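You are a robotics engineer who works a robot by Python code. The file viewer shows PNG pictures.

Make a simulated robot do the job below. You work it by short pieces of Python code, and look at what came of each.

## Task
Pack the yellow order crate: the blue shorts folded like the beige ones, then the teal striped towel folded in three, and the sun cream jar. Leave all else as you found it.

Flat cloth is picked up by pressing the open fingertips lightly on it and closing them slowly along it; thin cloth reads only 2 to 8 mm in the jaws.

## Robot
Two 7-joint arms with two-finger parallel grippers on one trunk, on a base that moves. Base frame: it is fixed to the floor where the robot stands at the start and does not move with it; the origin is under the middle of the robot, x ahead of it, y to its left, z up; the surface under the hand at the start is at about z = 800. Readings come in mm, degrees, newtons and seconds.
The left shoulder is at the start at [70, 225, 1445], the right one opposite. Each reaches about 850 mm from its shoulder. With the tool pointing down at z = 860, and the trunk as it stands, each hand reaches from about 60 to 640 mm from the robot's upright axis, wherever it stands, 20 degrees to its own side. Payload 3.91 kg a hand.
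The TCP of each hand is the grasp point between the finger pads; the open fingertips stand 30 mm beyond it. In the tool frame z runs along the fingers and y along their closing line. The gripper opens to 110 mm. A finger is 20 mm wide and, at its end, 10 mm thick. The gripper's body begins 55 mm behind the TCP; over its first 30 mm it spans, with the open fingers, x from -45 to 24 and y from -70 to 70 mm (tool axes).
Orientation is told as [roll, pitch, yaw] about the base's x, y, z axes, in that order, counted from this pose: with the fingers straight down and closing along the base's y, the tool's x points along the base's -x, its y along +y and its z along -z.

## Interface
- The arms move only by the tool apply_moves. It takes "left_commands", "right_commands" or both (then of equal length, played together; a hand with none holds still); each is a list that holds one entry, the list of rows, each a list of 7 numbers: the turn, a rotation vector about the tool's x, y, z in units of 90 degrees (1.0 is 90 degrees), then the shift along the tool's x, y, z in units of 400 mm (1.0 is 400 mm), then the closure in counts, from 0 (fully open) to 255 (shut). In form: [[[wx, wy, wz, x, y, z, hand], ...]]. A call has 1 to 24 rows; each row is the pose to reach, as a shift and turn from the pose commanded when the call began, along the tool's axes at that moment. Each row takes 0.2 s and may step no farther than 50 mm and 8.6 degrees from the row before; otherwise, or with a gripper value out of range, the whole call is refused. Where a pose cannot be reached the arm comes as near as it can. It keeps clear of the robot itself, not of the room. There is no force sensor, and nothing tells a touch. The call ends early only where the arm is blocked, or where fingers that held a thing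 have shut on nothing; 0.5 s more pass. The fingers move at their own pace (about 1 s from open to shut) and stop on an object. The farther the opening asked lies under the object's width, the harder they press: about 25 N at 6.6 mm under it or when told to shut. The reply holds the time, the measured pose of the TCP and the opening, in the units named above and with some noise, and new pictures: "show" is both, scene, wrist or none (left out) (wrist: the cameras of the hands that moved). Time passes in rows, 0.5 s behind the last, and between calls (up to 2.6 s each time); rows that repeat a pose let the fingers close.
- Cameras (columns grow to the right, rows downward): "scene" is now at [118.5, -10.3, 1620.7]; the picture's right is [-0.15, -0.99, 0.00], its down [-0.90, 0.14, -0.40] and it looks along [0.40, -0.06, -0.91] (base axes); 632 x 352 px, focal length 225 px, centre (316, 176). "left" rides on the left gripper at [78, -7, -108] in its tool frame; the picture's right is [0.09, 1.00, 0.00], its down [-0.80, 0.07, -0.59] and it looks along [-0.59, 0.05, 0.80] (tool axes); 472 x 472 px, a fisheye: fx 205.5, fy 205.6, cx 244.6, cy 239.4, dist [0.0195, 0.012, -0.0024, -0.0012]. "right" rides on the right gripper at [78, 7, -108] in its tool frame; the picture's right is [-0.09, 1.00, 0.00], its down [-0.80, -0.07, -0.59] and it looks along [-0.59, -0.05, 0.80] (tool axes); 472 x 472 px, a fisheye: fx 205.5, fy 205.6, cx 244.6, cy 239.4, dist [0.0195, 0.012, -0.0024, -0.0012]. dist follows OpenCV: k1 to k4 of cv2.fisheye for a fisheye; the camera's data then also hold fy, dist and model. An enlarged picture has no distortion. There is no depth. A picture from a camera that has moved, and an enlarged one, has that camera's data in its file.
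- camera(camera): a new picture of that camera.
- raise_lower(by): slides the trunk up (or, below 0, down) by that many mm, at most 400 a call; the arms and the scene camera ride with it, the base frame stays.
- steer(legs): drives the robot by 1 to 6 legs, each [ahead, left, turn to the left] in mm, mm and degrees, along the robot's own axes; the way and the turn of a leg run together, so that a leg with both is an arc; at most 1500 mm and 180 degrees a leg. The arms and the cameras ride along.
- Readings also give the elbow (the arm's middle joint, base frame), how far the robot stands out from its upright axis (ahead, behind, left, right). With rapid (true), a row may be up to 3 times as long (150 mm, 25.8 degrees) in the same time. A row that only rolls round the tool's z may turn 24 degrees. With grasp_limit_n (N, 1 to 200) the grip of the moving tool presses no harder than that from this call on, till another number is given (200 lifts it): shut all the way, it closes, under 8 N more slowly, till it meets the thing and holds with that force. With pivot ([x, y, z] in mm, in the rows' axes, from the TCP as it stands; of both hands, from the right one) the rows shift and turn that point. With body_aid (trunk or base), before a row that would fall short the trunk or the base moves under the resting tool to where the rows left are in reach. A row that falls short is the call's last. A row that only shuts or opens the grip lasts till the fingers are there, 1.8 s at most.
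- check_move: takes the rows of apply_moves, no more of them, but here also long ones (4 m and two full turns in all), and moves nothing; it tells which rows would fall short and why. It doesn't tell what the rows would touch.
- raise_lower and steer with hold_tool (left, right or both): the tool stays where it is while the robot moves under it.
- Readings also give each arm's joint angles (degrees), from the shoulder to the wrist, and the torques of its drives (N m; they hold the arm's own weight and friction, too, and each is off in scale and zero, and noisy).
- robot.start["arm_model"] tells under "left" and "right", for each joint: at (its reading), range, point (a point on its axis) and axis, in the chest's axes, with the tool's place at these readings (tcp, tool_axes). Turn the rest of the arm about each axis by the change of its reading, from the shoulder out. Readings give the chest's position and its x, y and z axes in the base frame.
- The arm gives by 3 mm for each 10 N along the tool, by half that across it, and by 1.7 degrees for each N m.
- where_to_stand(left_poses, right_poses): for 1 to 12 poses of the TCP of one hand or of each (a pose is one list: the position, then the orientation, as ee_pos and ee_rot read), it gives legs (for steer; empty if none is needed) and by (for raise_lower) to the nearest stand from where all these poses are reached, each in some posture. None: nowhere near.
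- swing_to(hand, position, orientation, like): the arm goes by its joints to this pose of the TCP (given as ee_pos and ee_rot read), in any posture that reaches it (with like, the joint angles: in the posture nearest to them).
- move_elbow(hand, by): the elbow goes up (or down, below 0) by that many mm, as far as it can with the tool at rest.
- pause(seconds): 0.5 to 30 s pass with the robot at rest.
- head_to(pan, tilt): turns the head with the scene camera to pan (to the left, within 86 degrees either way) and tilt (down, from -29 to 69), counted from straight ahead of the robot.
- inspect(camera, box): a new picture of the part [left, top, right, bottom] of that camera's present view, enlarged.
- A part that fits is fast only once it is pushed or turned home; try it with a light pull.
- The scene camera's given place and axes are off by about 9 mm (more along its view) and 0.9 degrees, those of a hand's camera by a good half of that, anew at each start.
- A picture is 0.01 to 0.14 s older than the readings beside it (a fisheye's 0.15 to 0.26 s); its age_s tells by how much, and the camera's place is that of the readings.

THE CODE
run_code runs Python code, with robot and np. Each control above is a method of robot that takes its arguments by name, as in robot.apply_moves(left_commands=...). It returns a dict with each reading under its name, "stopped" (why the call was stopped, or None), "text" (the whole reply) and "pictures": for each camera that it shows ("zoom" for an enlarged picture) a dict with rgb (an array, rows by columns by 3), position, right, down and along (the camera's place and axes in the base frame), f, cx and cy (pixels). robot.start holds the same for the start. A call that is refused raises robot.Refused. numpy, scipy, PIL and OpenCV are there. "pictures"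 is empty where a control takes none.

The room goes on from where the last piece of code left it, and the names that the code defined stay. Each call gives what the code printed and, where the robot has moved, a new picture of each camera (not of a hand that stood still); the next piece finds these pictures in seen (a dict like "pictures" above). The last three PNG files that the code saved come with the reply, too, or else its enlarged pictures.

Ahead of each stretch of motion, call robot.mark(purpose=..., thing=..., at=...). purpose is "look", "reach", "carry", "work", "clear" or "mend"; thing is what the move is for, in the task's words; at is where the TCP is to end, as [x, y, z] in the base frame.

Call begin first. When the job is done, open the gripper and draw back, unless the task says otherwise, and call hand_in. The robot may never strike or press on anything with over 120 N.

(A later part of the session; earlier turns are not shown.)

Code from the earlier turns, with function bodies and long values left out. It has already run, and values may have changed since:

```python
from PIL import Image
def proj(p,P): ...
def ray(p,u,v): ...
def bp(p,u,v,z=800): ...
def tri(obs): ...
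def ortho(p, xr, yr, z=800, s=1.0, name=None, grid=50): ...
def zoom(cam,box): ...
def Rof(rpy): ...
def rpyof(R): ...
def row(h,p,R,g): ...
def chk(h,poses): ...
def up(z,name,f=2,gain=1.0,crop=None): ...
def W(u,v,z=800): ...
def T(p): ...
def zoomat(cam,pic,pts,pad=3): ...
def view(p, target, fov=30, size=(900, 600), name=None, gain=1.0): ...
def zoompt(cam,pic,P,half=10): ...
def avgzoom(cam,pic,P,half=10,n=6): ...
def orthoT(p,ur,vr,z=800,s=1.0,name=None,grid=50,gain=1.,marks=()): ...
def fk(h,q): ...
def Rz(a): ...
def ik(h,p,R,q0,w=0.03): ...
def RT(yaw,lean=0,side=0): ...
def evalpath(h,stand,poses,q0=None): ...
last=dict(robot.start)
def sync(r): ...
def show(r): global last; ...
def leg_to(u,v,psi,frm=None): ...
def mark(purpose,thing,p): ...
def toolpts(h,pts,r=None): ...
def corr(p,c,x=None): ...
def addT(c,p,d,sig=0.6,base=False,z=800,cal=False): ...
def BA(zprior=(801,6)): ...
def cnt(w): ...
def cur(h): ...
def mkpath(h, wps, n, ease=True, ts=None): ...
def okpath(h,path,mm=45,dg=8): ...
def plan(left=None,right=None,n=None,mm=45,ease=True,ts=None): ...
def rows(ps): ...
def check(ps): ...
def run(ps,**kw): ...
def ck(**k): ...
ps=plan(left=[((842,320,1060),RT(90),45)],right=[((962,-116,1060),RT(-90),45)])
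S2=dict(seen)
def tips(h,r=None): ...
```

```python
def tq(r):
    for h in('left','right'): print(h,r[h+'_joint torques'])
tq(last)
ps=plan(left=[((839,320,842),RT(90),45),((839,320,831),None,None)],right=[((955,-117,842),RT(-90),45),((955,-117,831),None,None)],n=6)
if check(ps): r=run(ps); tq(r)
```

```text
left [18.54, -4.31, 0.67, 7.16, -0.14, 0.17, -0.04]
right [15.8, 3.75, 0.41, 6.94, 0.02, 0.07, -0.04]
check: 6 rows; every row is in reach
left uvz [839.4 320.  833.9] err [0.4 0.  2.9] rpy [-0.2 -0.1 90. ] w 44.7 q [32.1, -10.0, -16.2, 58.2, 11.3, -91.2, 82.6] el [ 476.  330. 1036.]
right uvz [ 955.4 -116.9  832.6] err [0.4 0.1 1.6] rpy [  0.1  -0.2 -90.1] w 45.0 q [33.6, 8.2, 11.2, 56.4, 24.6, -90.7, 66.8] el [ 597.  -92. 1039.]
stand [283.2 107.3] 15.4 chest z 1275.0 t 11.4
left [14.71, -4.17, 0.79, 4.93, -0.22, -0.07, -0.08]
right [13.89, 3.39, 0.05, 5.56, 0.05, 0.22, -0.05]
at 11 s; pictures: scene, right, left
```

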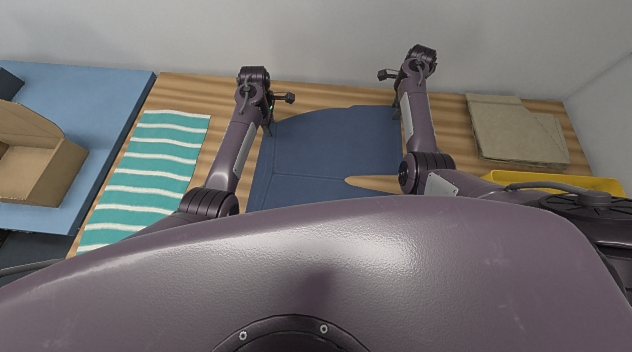

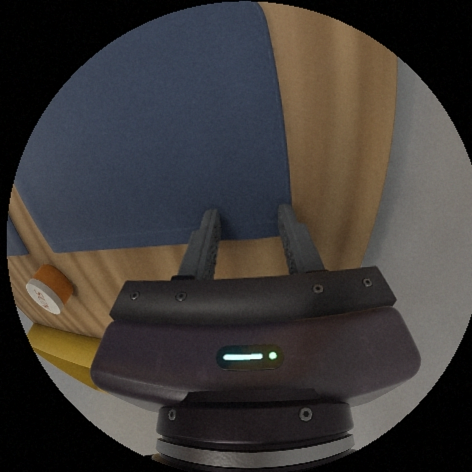

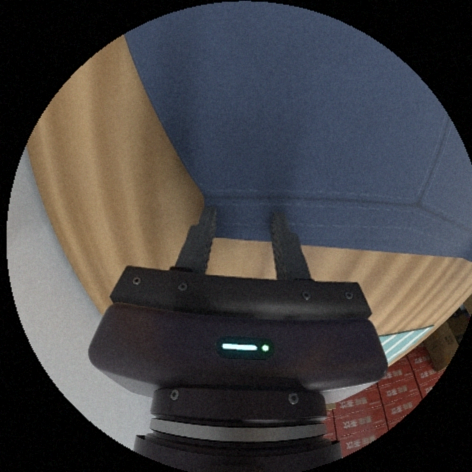

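```python
def pinchpath(h,shift,dz=0,w1=0,step=6):
    p,R,w=cur(h); ws=list(np.arange(w-step,10,-step))+[w1,w1,w1]
    out=[]
    for i,x in enumerate(ws):
        prev=w if i==0 else ws[i-1]
        out.append((p+np.array(shift,float)*(w-prev)/(w-w1)+[0,0,dz],R,x))
    return out
mark('work','blue shorts',(937,-117,830))
ps={'left':pinchpath('left',(-18,0,0),0),'right':pinchpath('right',(-18,0,0),-1)}
r=run(ps); tq(r)
```

```text
left uvz [823.3 318.5 834.3] err [ 2.3 -1.5  3.3] rpy [-0.4  0.  89.9] w 5.1 q [28.3, -8.9, -17.3, 64.0, 11.9, -93.0, 82.3] el [ 460.  331. 1024.]
right uvz [ 938.9 -116.6  832.6] err [1.9 0.4 2.6] rpy [  0.   -0.3 -89.6] w 2.7 q [29.7, 7.9, 10.5, 62.1, 25.6, -92.8, 66.0] el [ 581.  -96. 1027.]
stand [283.2 107.3] 15.3 chest z 1274.8 t 13.4
left [12.4, -2.92, 1.04, 4.23, -0.06, -0.28, -0.03]
right [11.73, 3.53, -0.33, 4.21, 0.12, -0.14, -0.02]
at 13 s; pictures: scene, right, left
```

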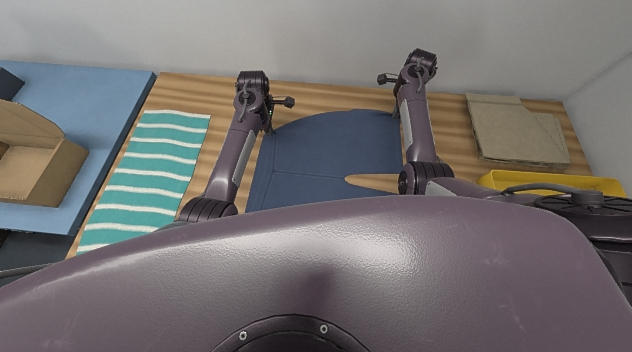

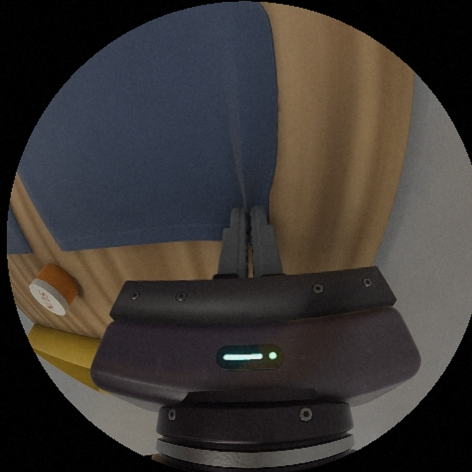

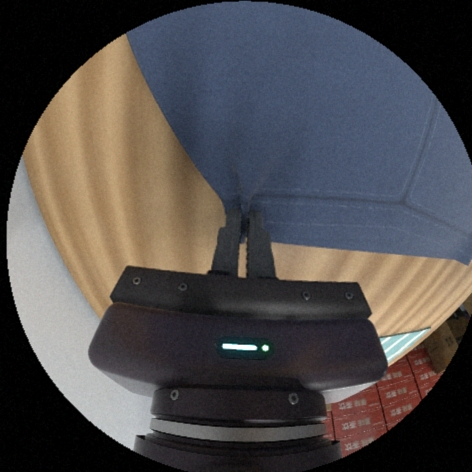

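```python
ZT=802.
def tip(u,v,h,R,w=None): return (np.array([u,v,ZT+h])-30*R[:,2],R,w)
ps=plan(left=[tip(812,319,25,RT(90,4)),tip(795,318,52,RT(90,10)),tip(775,318,72,RT(90,15))],
        right=[tip(912,-116,60,RT(-90,4)),tip(858,-115,128,RT(-90,12)),tip(790,-114,175,RT(-90,20))],mm=35)
if check(ps):
    mark('work','blue shorts',(420,-116,845))
    r=run(ps)
```

```text
check: 10 rows; every row is in reach
left uvz [768.  317.8 901.5] err [ 0.7 -0.2 -1.5] rpy [-15.    0.1  89.7] w 5.1 q [11.2, -1.4, -22.1, 98.6, 14.8, -94.6, 82.4] el [372. 345. 985.]
right uvz [ 780.9 -113.5 1004.4] err [ 1.2  0.5 -0.8] rpy [ 19.9   0.  -89.9] w 2.7 q [-4.3, 14.6, 6.8, 130.2, 33.2, -110.4, 72.1] el [ 429. -171.  985.]
stand [283.2 107.3] 15.4 chest z 1275.1 t 16.0
at 16 s; pictures: scene, right, left
```

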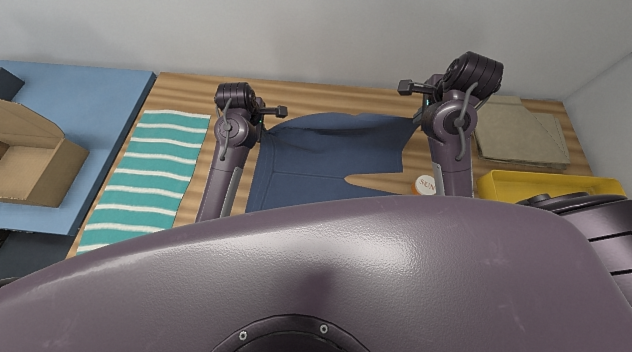

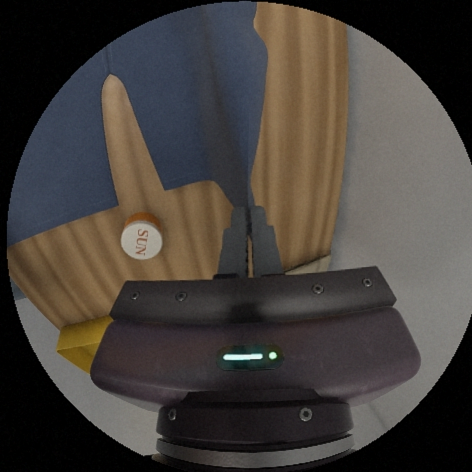

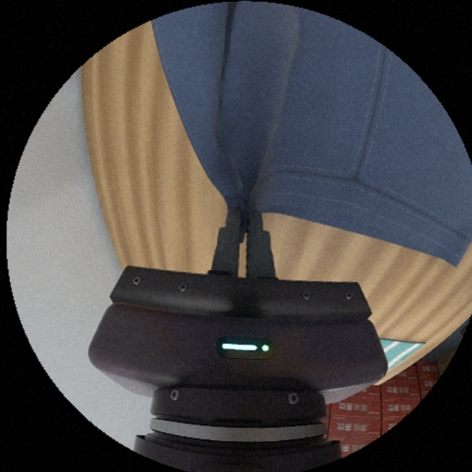

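```python
z=zoom('scene',[235,85,445,205]); up(z,'a.png',2,1.5)
z=zoom('left',[150,20,340,230]); up(z,'b.png',1.6,1.5)
z=zoom('right',[150,20,340,230]); up(z,'c.png',1.6,1.8)
```

```text
at 17 s; pictures: a.png, b.png, c.png
```

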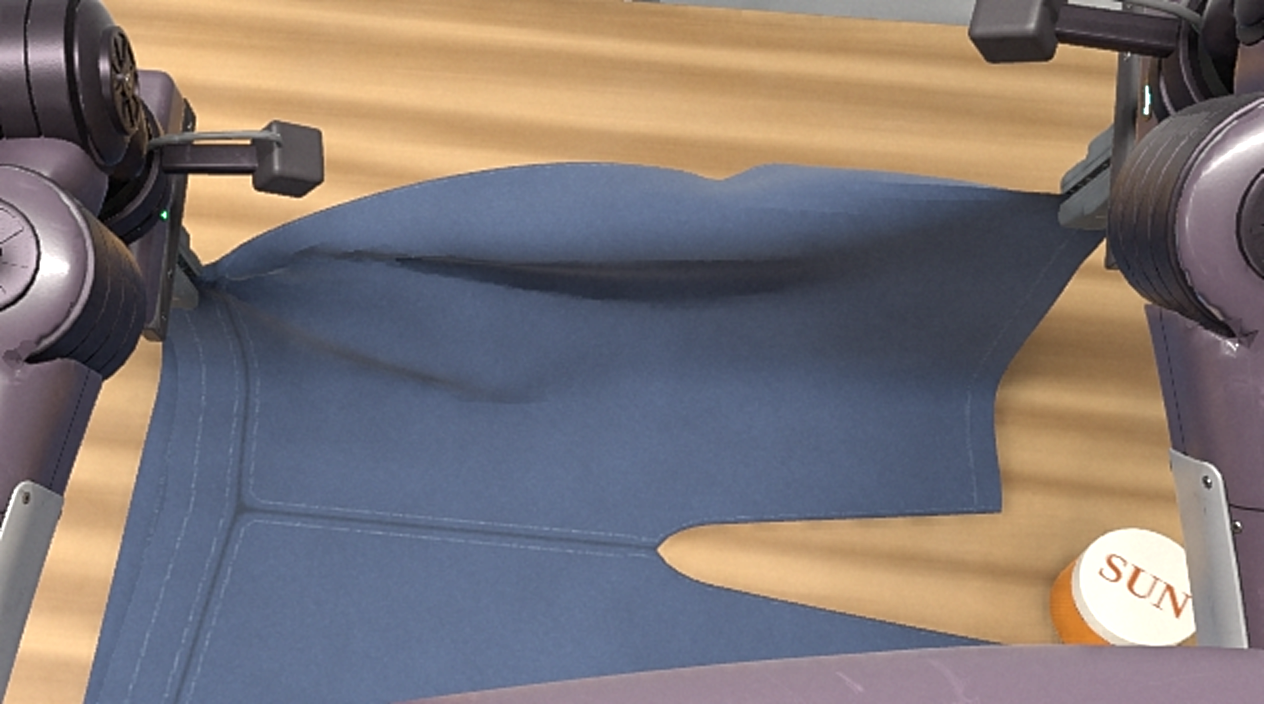

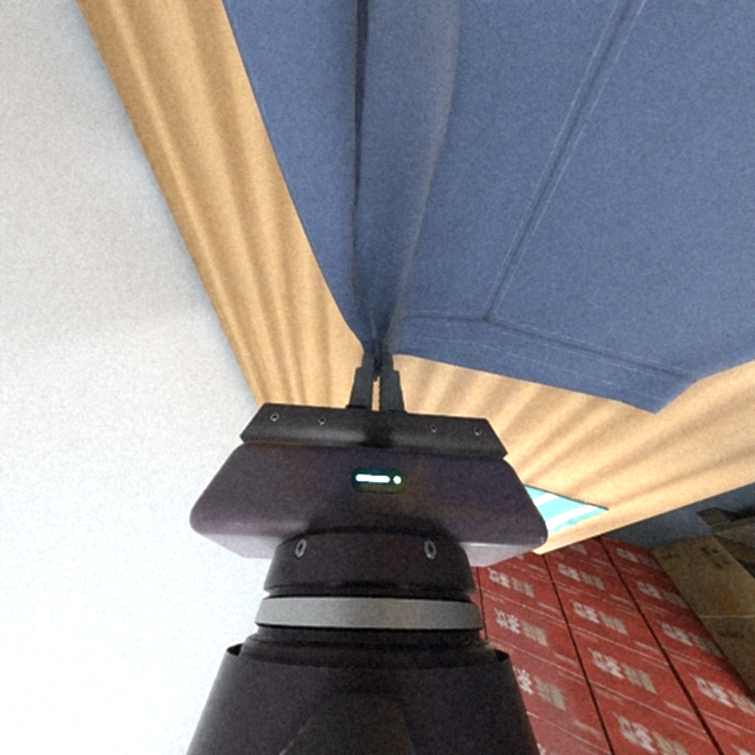

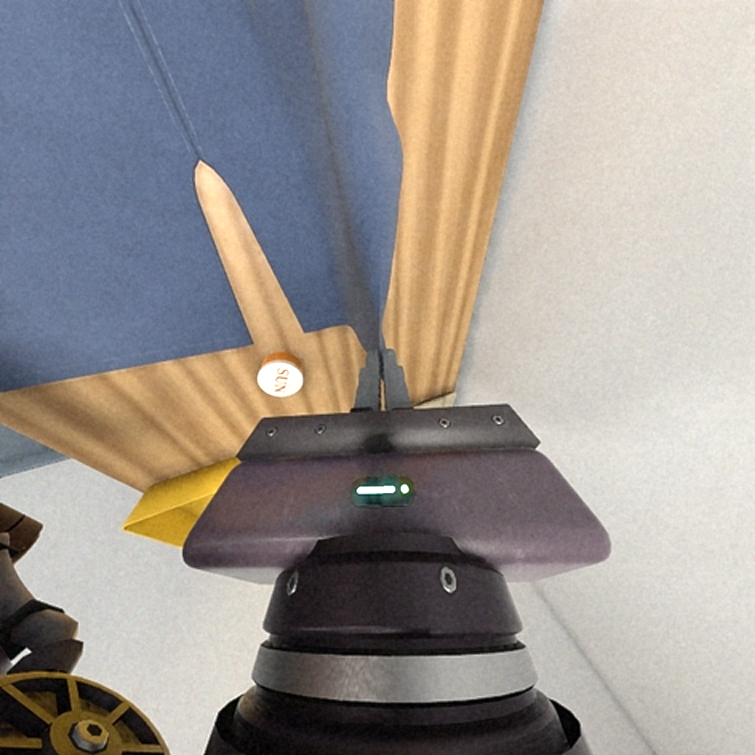

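```python
L=leg_to(78,107,15.4); L[2]=0.0; print(L)
r=robot.steer(legs=[L]); sync(r); show(r)
```

```text
[-197.9, 54.1, 0.0]
left uvz [560.  318.5 901.7] err [0. 0. 0.] rpy [-15.    0.1  89.7] w 5.1 q [11.2, -1.4, -22.0, 98.7, 14.8, -94.6, 82.3] el [164. 346. 985.]
right uvz [ 573.4 -113.1 1004.5] err [0. 0. 0.] rpy [ 19.9   0.  -89.9] w 2.7 q [-4.3, 14.6, 6.8, 130.1, 33.2, -110.4, 72.1] el [ 223. -169.  985.]
stand [ 81.2 104.4] 15.1 chest z 1275.0 t 18.9
at 19 s; pictures: scene, right, left
```

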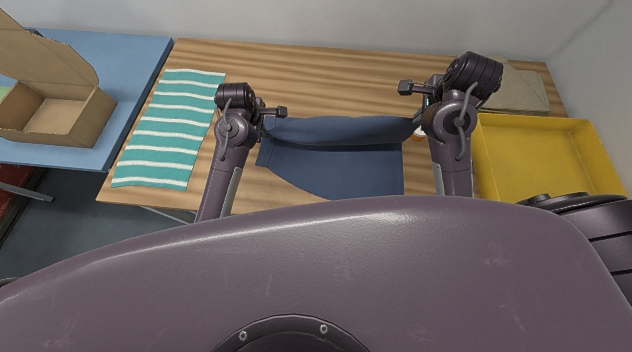

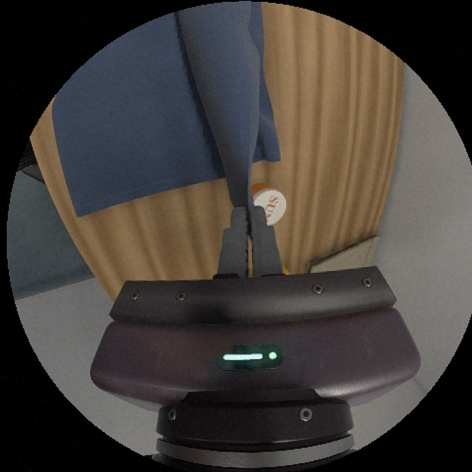

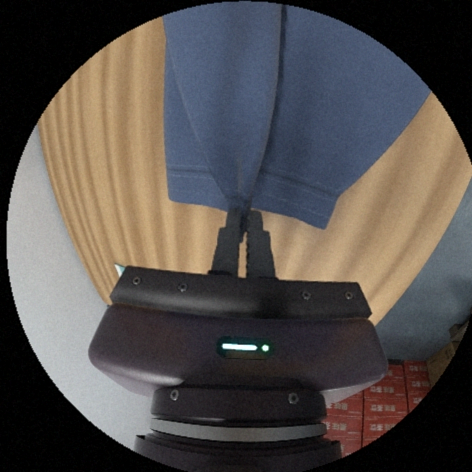

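```python
S3=dict(seen)
z=zoom('scene',[235,95,445,210]); up(z,'a.png',2,1.5)
a=orthoT(corr(S3['right'],'right'),(300,800),(-250,150),803,1.6,None,gain=1.7)
b=orthoT(corr(S3['left'],'left'),(300,800),(100,420),803,1.6,None,gain=1.3)
Image.fromarray(np.hstack([b,a])).save('b.png')
orthoT(corr(S3['scene'],'scene'),(280,1100),(-780,850),803,0.85,'c.png',gain=1.2);
```

```text
at 19 s; pictures: a.png, b.png, c.png
```

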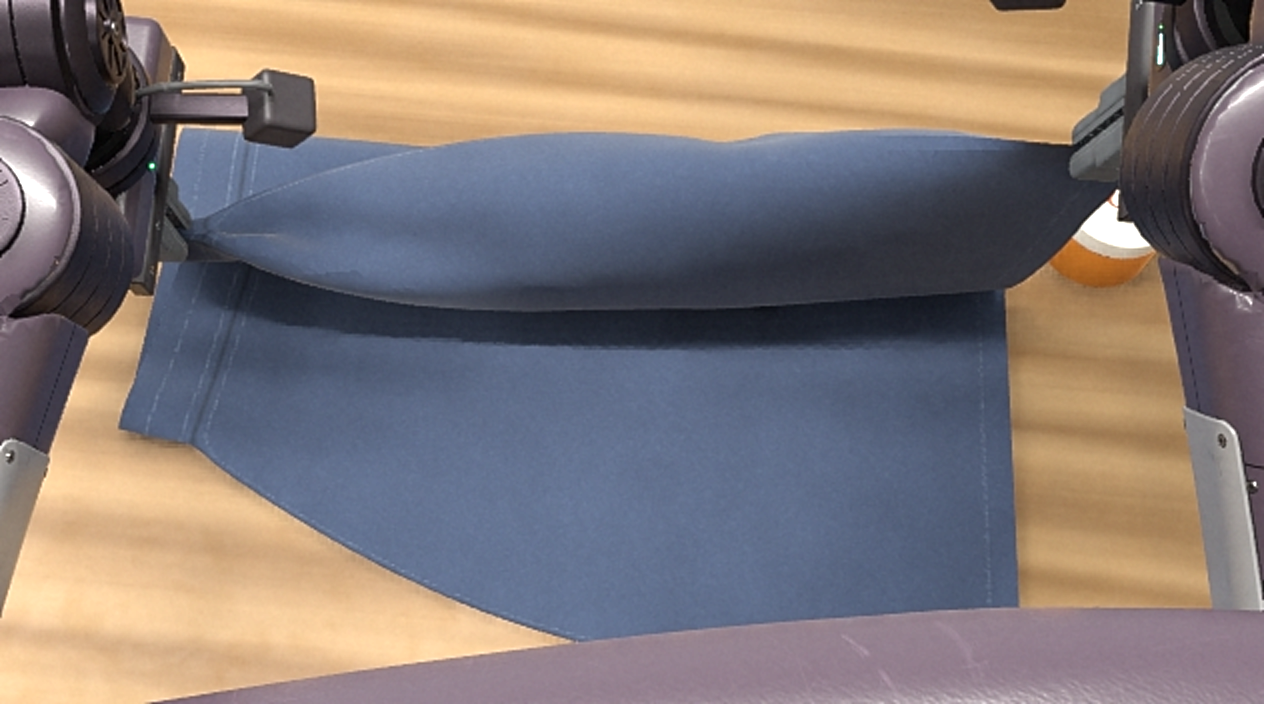

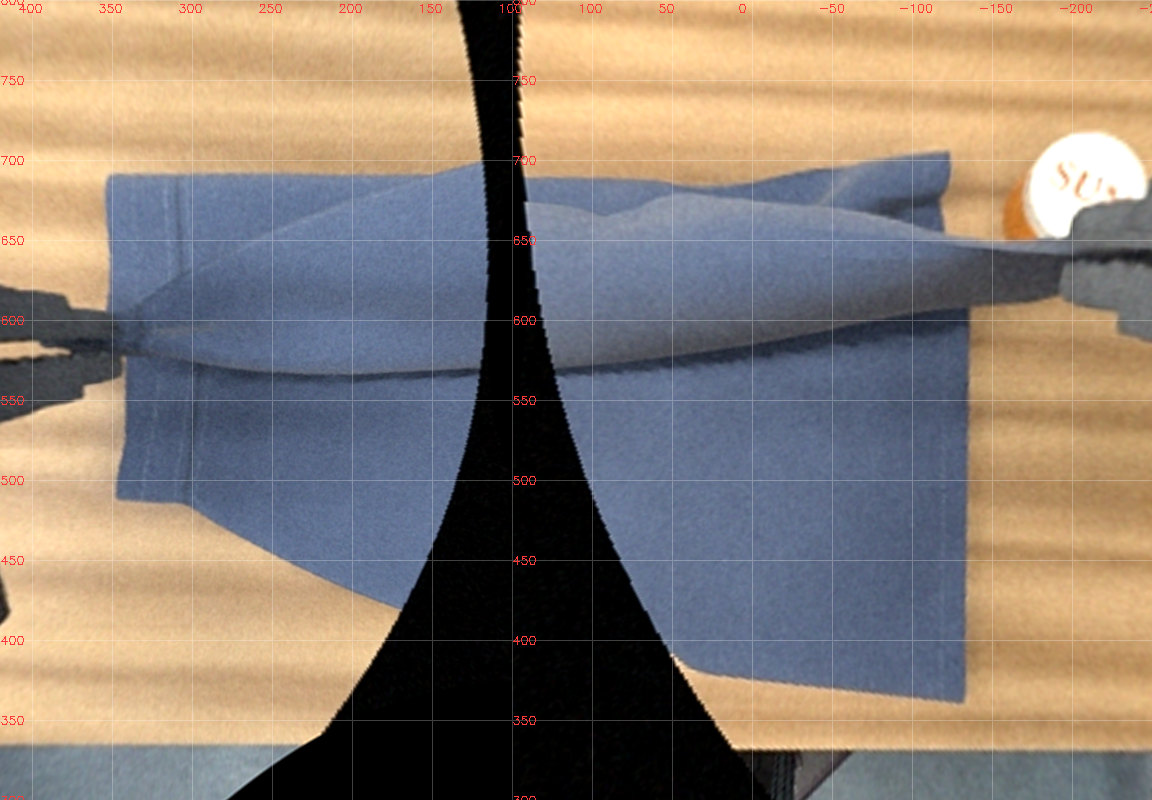

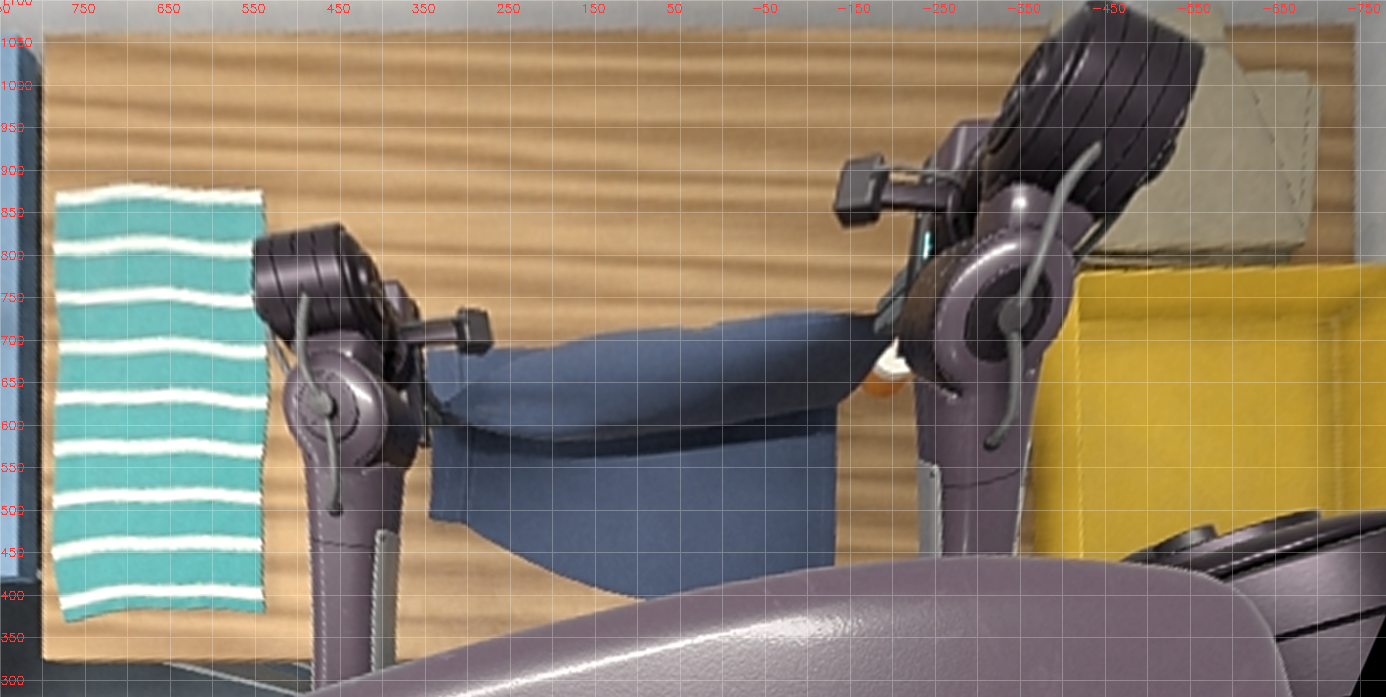

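```python
ps=plan(left=[tip(556,319,58,RT(90,17)),tip(544,320,36,RT(90,19)),tip(538,321,16,RT(90,20))],
        right=[tip(498,-113,135,RT(-90,20)),tip(438,-113,70,RT(-90,20)),tip(414,-113,18,RT(-90,20))],mm=40)
if check(ps):
    r=run(ps)
```

```text
check: 9 rows; right hand would fall short: row 6, 7, 8, 9 (row 6: the arm would meet the robot's body; short by 19.0 mm and 0.0 degrees; another posture of the arm reaches the last pose; with body_aid the robot looks for a place from which the rows are in reach)
at 19 s; pictures: scene
```

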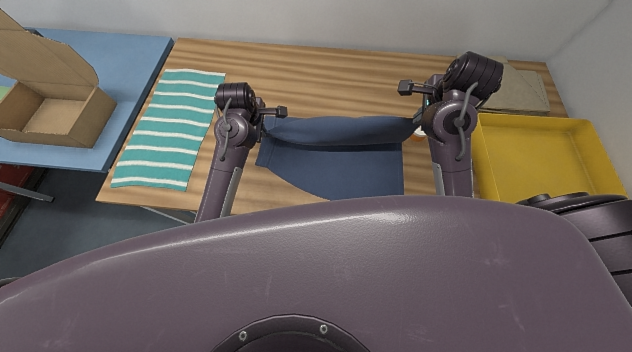

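```python
Lp=[tip(556,319,58,RT(90,17)),tip(544,320,36,RT(90,19)),tip(538,321,16,RT(90,20))]
for l in (12,6,0):
    ck(left=Lp,right=[tip(498,-113,135,RT(-90,18)),tip(438,-113,70,RT(-90,(18+l)/2)),tip(414,-113,18,RT(-90,l))],mm=40)
for y in (-100,-110):
    ck(left=Lp,right=[tip(498,-113,135,RT((y-90)/2,18)),tip(438,-113,70,RT(y,15)),tip(414,-113,18,RT(y,12))],mm=40)
```

```text
check: 9 rows; right hand would fall short: row 9 (row 9: the arm would meet the robot's body; short by 11.0 mm and 1.0 degrees; another posture of the arm reaches the last pose; with body_aid the robot looks for a place from which the rows are in reach)
check: 9 rows; every row is in reach
check: 9 rows; every row is in reach
check: 9 rows; right hand would fall short: row 9 (row 9: the arm would meet the robot's body; short by 11.0 mm and 1.0 degrees; the last pose is in reach with the trunk moved by -50.0 mm; with body_aid the robot looks for a place from which the rows are in reach)
check: 9 rows; right hand would fall short: row 9 (row 9: the arm would meet the robot's body; short by 9.0 mm and 1.0 degrees; another posture of the arm reaches the last pose; with body_aid the robot looks for a place from which the rows are in reach)
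at 19 s; pictures: scene
```

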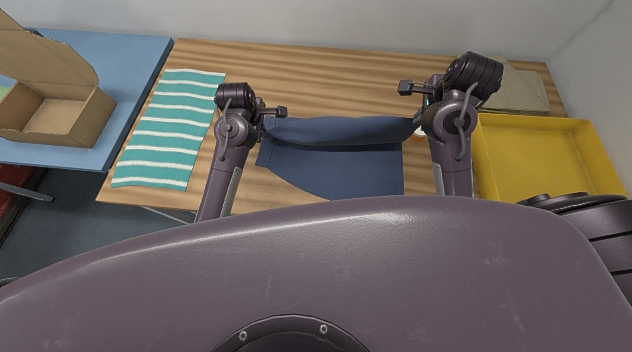

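```python
ps=plan(left=[tip(556,319,58,RT(90,15)),tip(544,320,36,RT(90,15)),tip(538,321,16,RT(90,15))],
        right=[tip(498,-113,135,RT(-90,16)),tip(438,-113,70,RT(-90,8)),tip(414,-113,18,RT(-90,0))],mm=40)
if check(ps):
    r=run(ps)
```

```text
check: 9 rows; every row is in reach
left uvz [530.3 320.6 847.1] err [ 0.1 -0.4  0.1] rpy [-15.    0.2  90.1] w 5.1 q [3.3, -0.7, -21.1, 98.6, 15.3, -86.9, 81.0] el [125. 340. 977.]
right uvz [ 413.9 -112.3  850.1] err [-0.1  0.7  0.1] rpy [  0.2   0.  -89.9] w 2.7 q [-33.5, 3.4, 4.1, 130.4, 37.0, -98.5, 66.7] el [  66. -151. 1015.]
stand [ 81.2 104.3] 15.1 chest z 1275.1 t 21.4
at 21 s; pictures: scene, right, left
```

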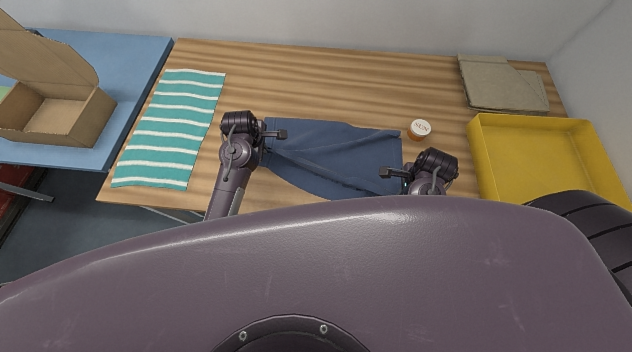

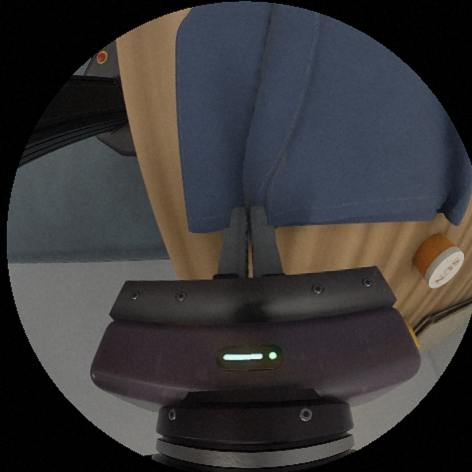

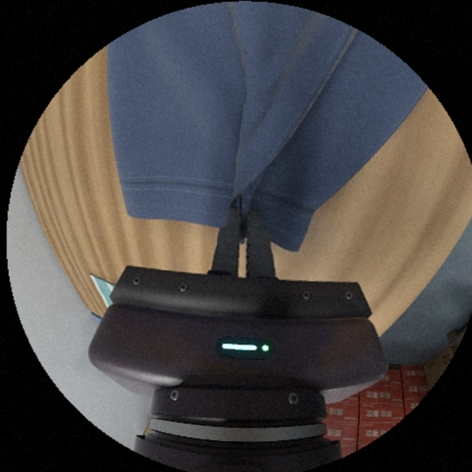

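```python
S4=dict(seen)
z=zoom('scene',[245,105,435,210]); up(z,'a.png',2,1.6)
a=orthoT(corr(S4['right'],'right'),(300,760),(-220,100),806,1.8,None,gain=1.8)
b=orthoT(corr(S4['left'],'left'),(300,760),(140,400),806,1.8,None,gain=1.4)
Image.fromarray(np.hstack([b,a])).save('b.png')
orthoT(corr(z,'scene'),(330,760),(-220,400),806,1.8,'c.png',gain=1.5);
```

```text
at 21 s; pictures: a.png, b.png, c.png
```

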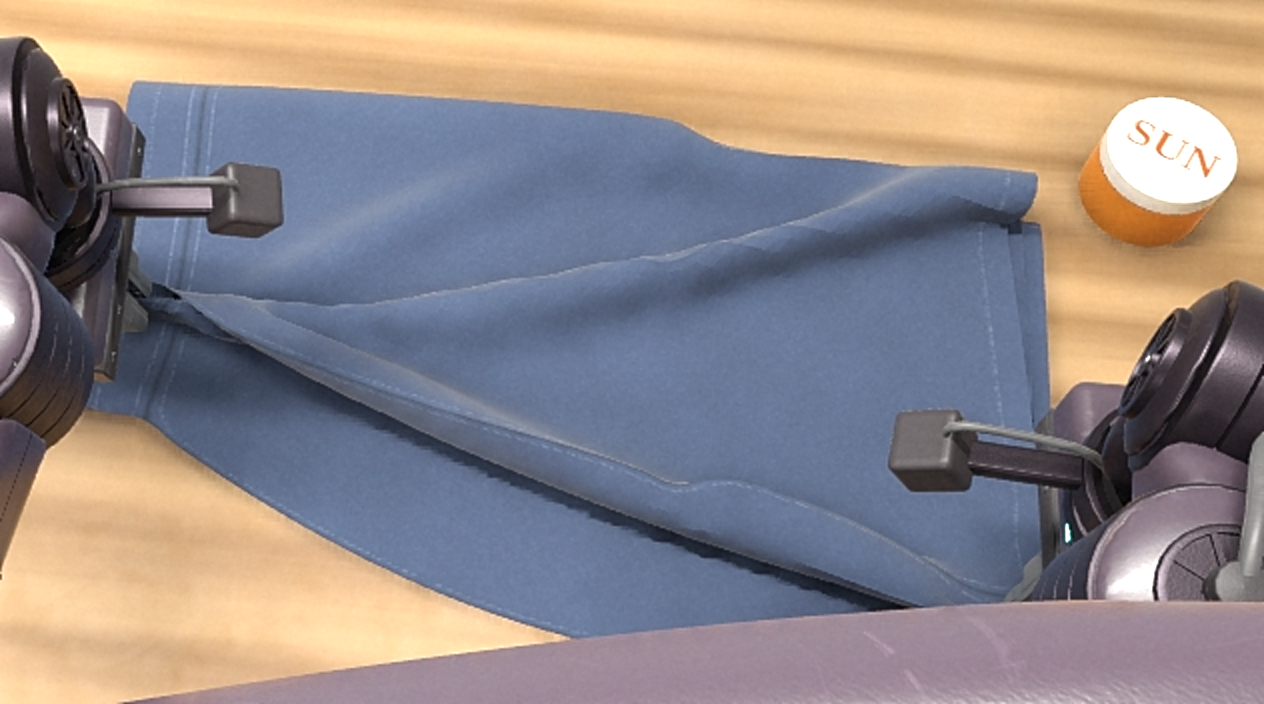

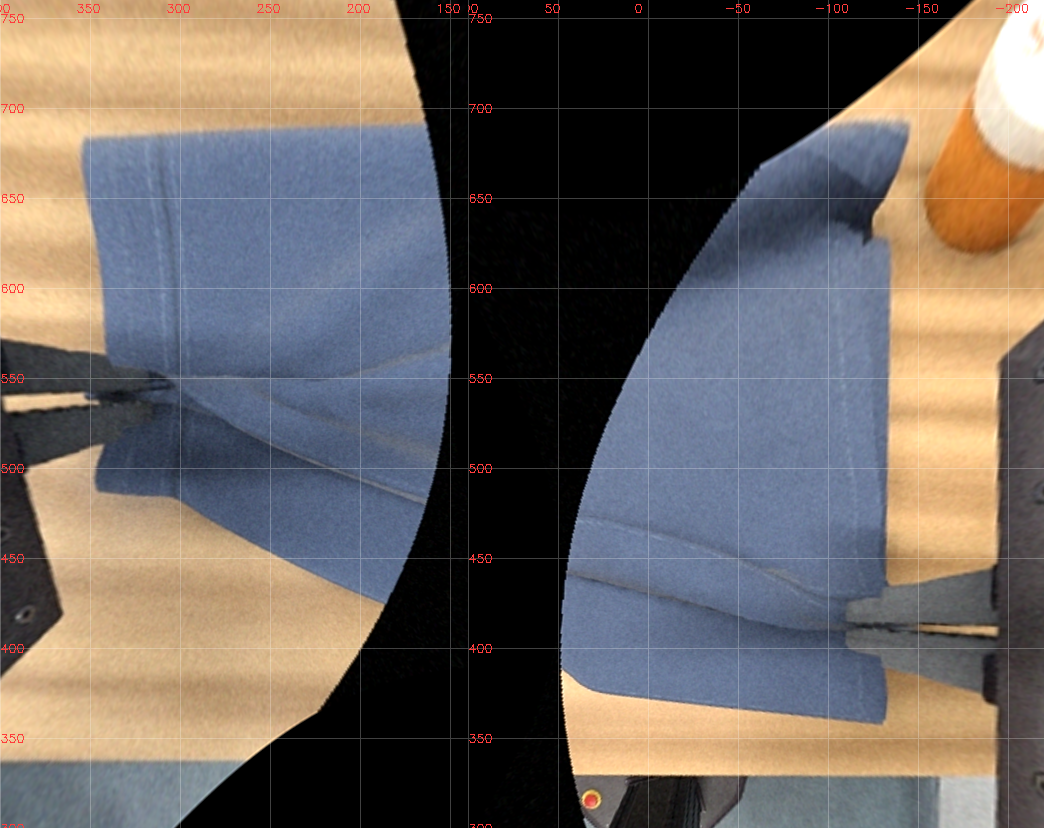

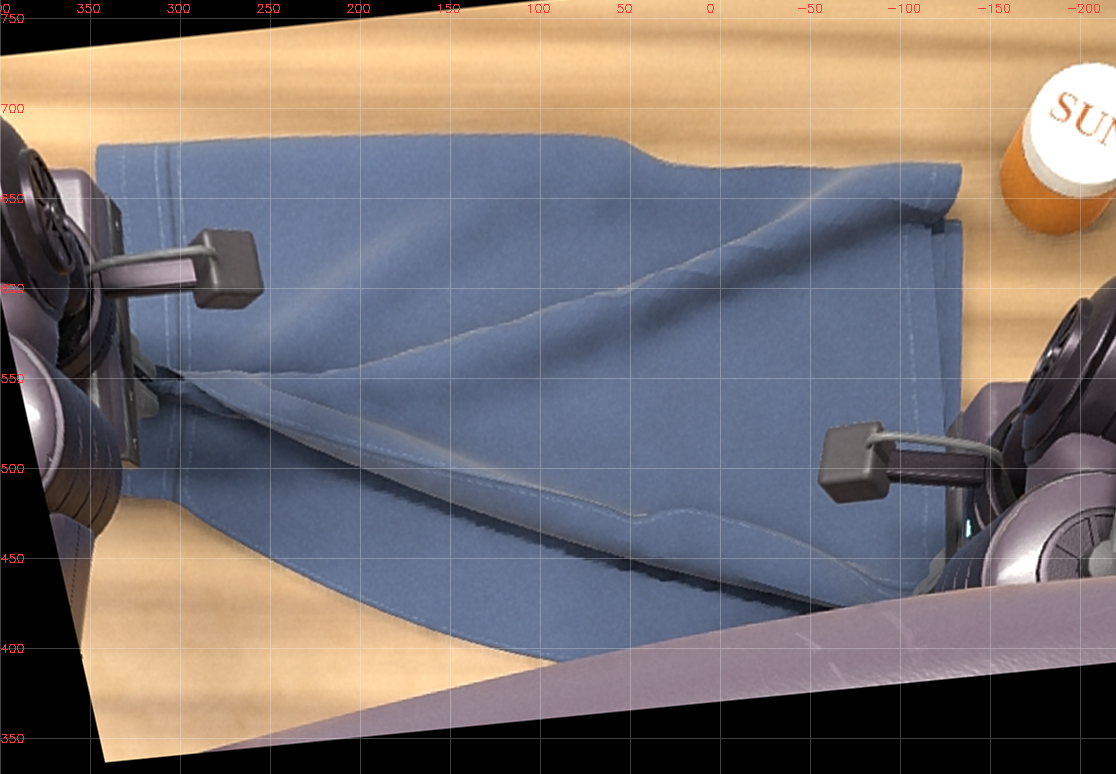

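```python
z=avgzoom('right',S4['right'],W(645,-125,812),20,2); view(corr(z,'right'),W(645,-125,812),22,(900,600),'a.png',2.2)
z=avgzoom('right',S4['right'],W(415,-105,822),45,2); up(z,'b.png',1.6,2.4)
z=avgzoom('left',S4['left'],W(538,315,822),45,2); up(z,'c.png',1.6,1.8)
```

```text
at 21 s; pictures: a.png, b.png, c.png
```

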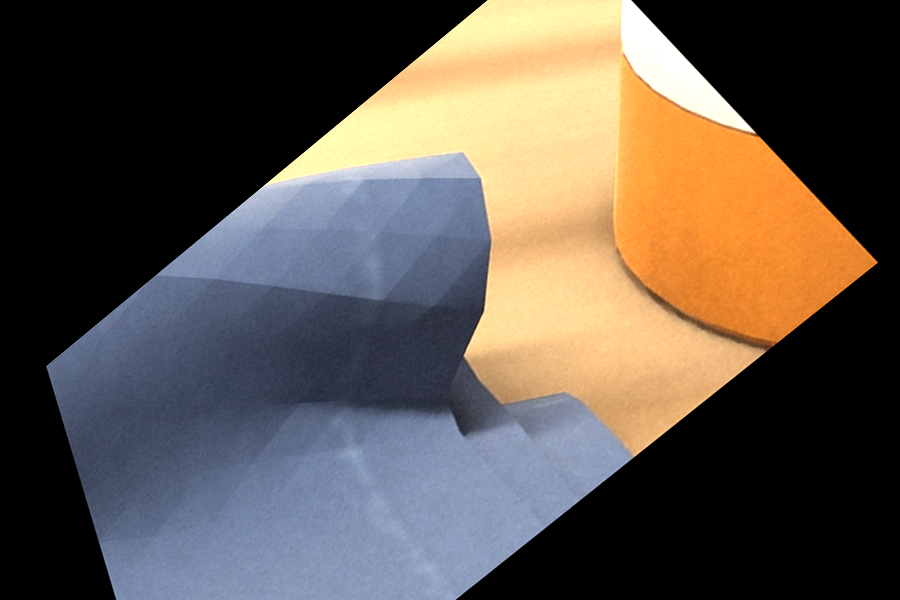

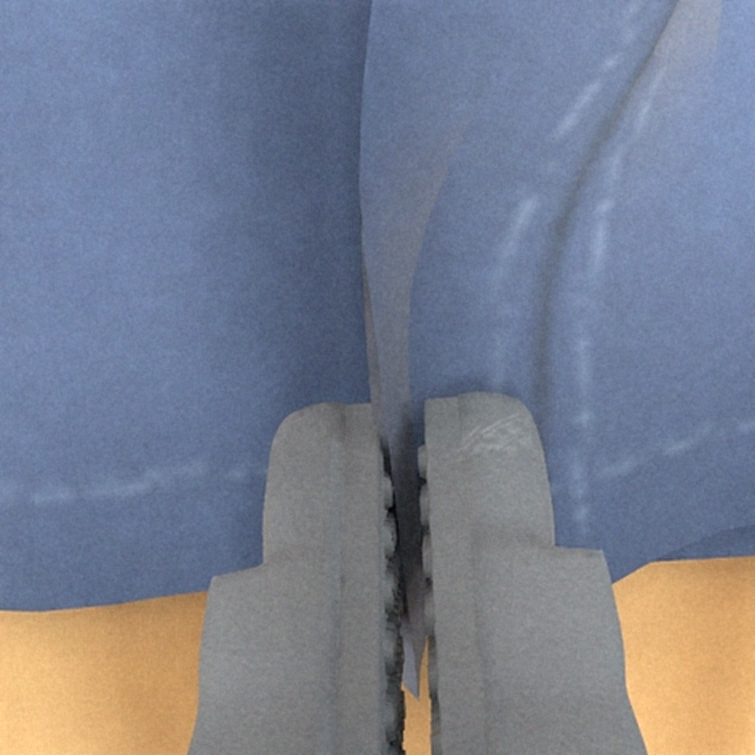

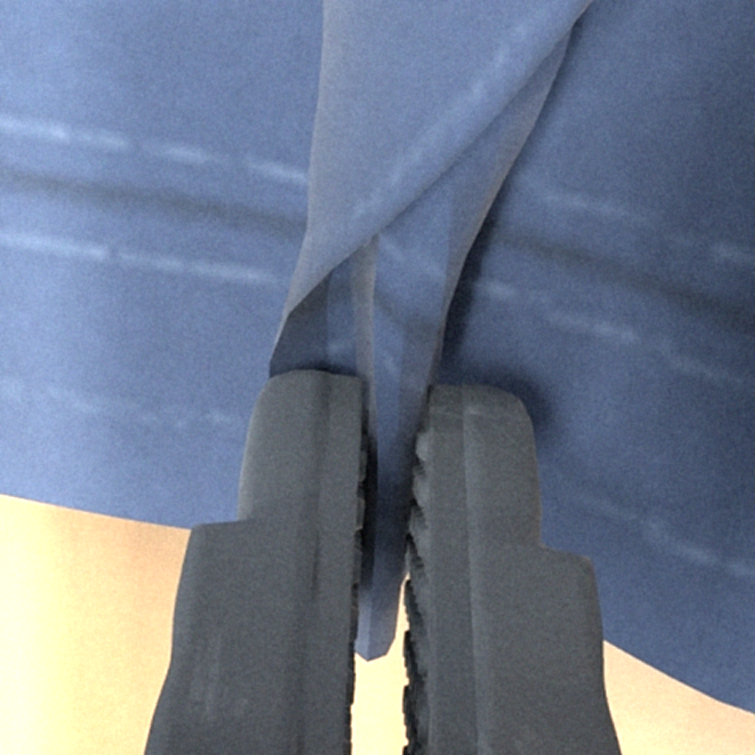

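```python
def fing(u,v,h,R,w,d=(1,0,0)):
    # pose that puts the tip (inner face) of the finger on side d at (u,v,h)
    e=R[:,1]*np.sign(R[:,1]@np.array(d,float))
    return (np.array([u,v,ZT+h])-30*R[:,2]-e*w/2,R,w)
ps=plan(left=[fing(541,321,16,RT(90,5),22),fing(541,321,15,RT(90,-4),45),fing(535,321,14,RT(90,-10),55),fing(515,321,13,RT(90,-12),55),fing(495,321,14,RT(90,-12),55),fing(480,321,30,RT(90,-10),55)],
        right=[fing(419,-113,16,RT(-90,-6),22),fing(424,-113,12,RT(-90,-12),45),fing(424,-113,4.5,RT(-90,-15),52),fing(402,-115,4,RT(-90,-15),52),fing(380,-117,4,RT(-90,-15),52),fing(364,-118,4,RT(-90,-15),52)],n=15,ease=False)
if check(ps):
    mark('work','blue shorts',tuple(ps['right'][-1][0]))
    r=run(ps); tq(r)
```

```text
check: 15 rows; every row is in reach
left uvz [458.1 320.  866.6] err [-0.  -1.   0.3] rpy [10.1  0.  90.2] w 53.1 q [6.2, -0.1, -20.5, 99.4, 7.0, -115.3, 88.9] el [138. 347. 979.]
right uvz [ 346.1 -117.7  843. ] err [-0.5  0.3  1.3] rpy [-14.8   0.1 -89.8] w 53.1 q [-38.8, 6.5, 3.7, 130.5, 35.7, -109.6, 69.6] el [  48. -173. 1031.]
stand [ 81.1 104.3] 15.1 chest z 1275.3 t 25.7
left [11.46, -3.82, 0.63, 6.82, -0.14, 0.0, -0.01]
right [-0.37, 2.3, 0.82, 5.6, 0.11, -0.04, -0.04]
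at 26 s; pictures: scene, right, left
```

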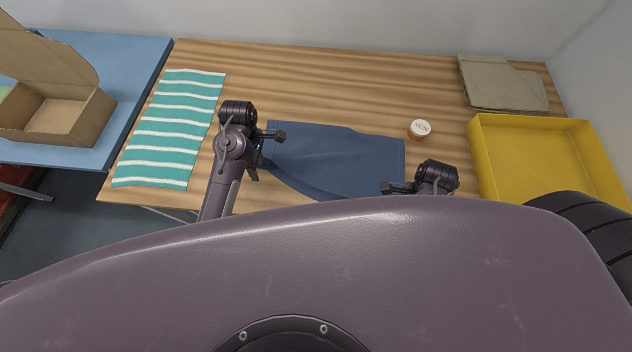

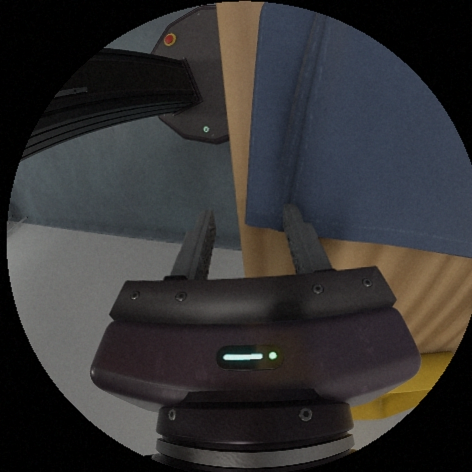

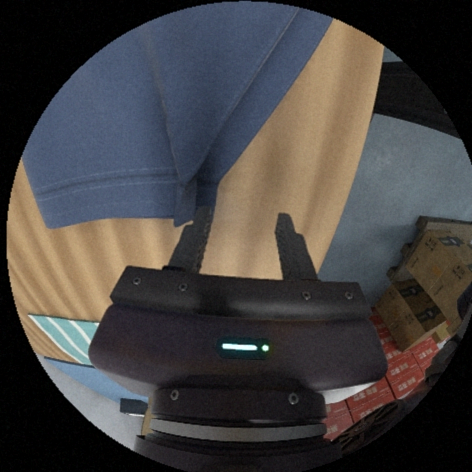

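```python
S5=dict(seen)
z=zoom('scene',[245,105,435,210]); up(z,'a.png',2,1.6)
a=orthoT(corr(S5['right'],'right'),(300,760),(-220,100),806,1.8,None,gain=1.8)
b=orthoT(corr(S5['left'],'left'),(300,760),(140,400),806,1.8,None,gain=1.4)
Image.fromarray(np.hstack([b,a])).save('b.png')
orthoT(corr(z,'scene'),(330,760),(-220,400),806,1.8,'c.png',gain=1.5);
```

```text
at 26 s; pictures: a.png, b.png, c.png
```

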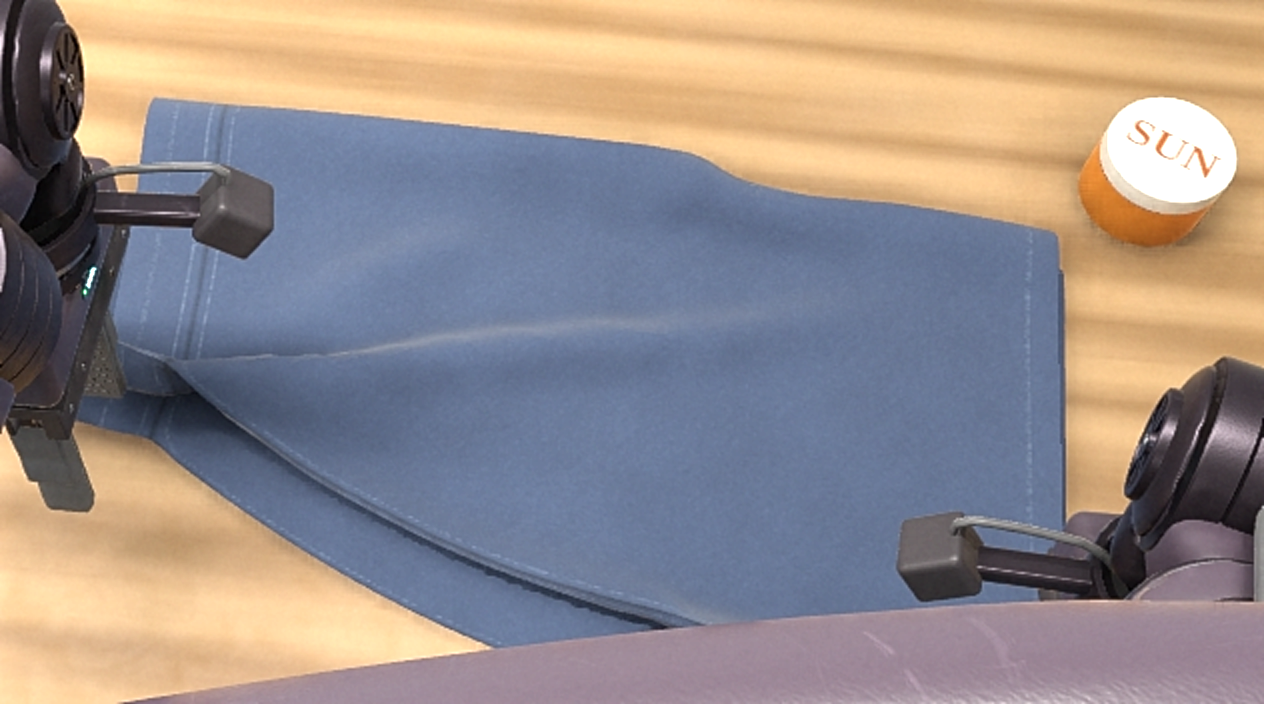

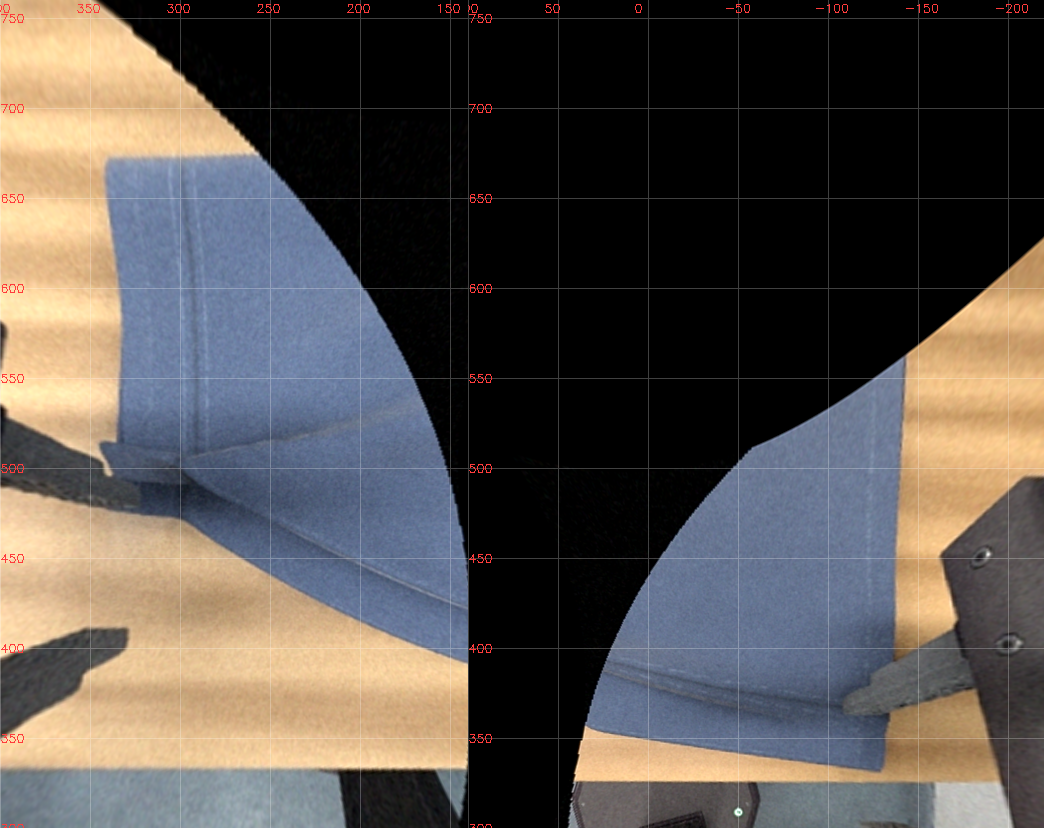

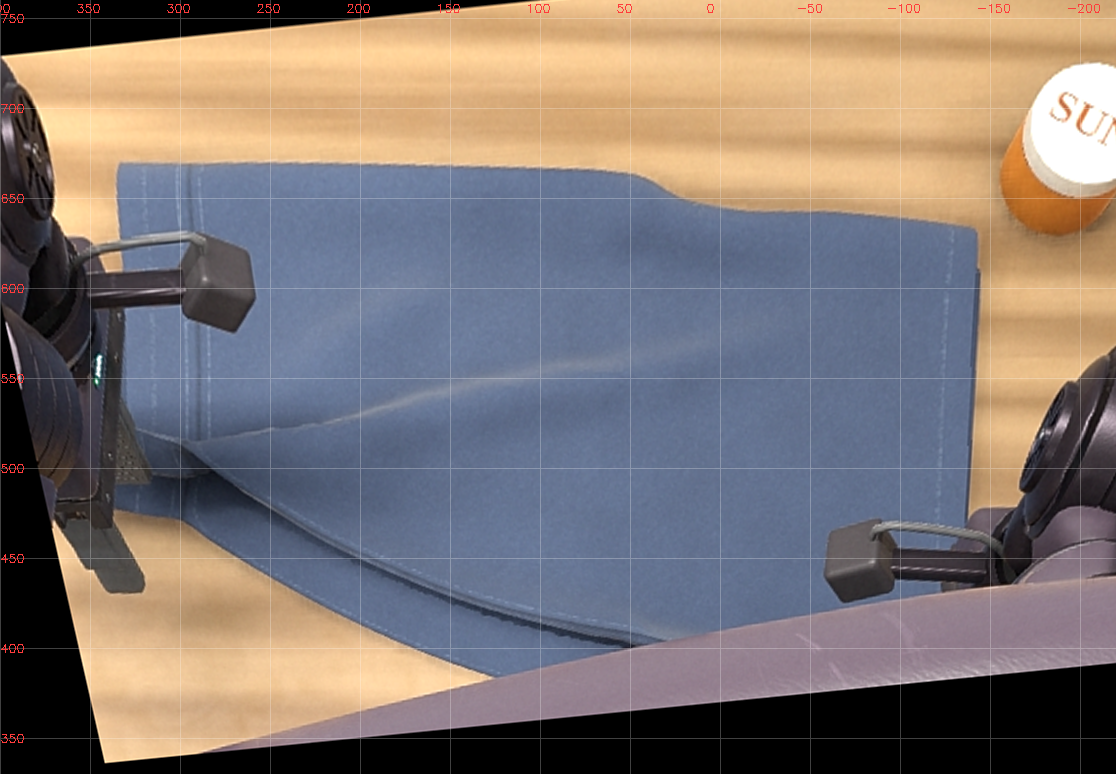

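```python
z=avgzoom('right',S5['right'],W(365,-105,808),45,2); up(z,'b.png',1.8,2.4)
z=avgzoom('left',S5['left'],W(505,305,812),45,2); up(z,'c.png',1.8,1.8)
z=zoom('scene',[250,140,300,185]); up(z,'a.png',2,1.7)
```

```text
at 26 s; pictures: b.png, c.png, a.png
```

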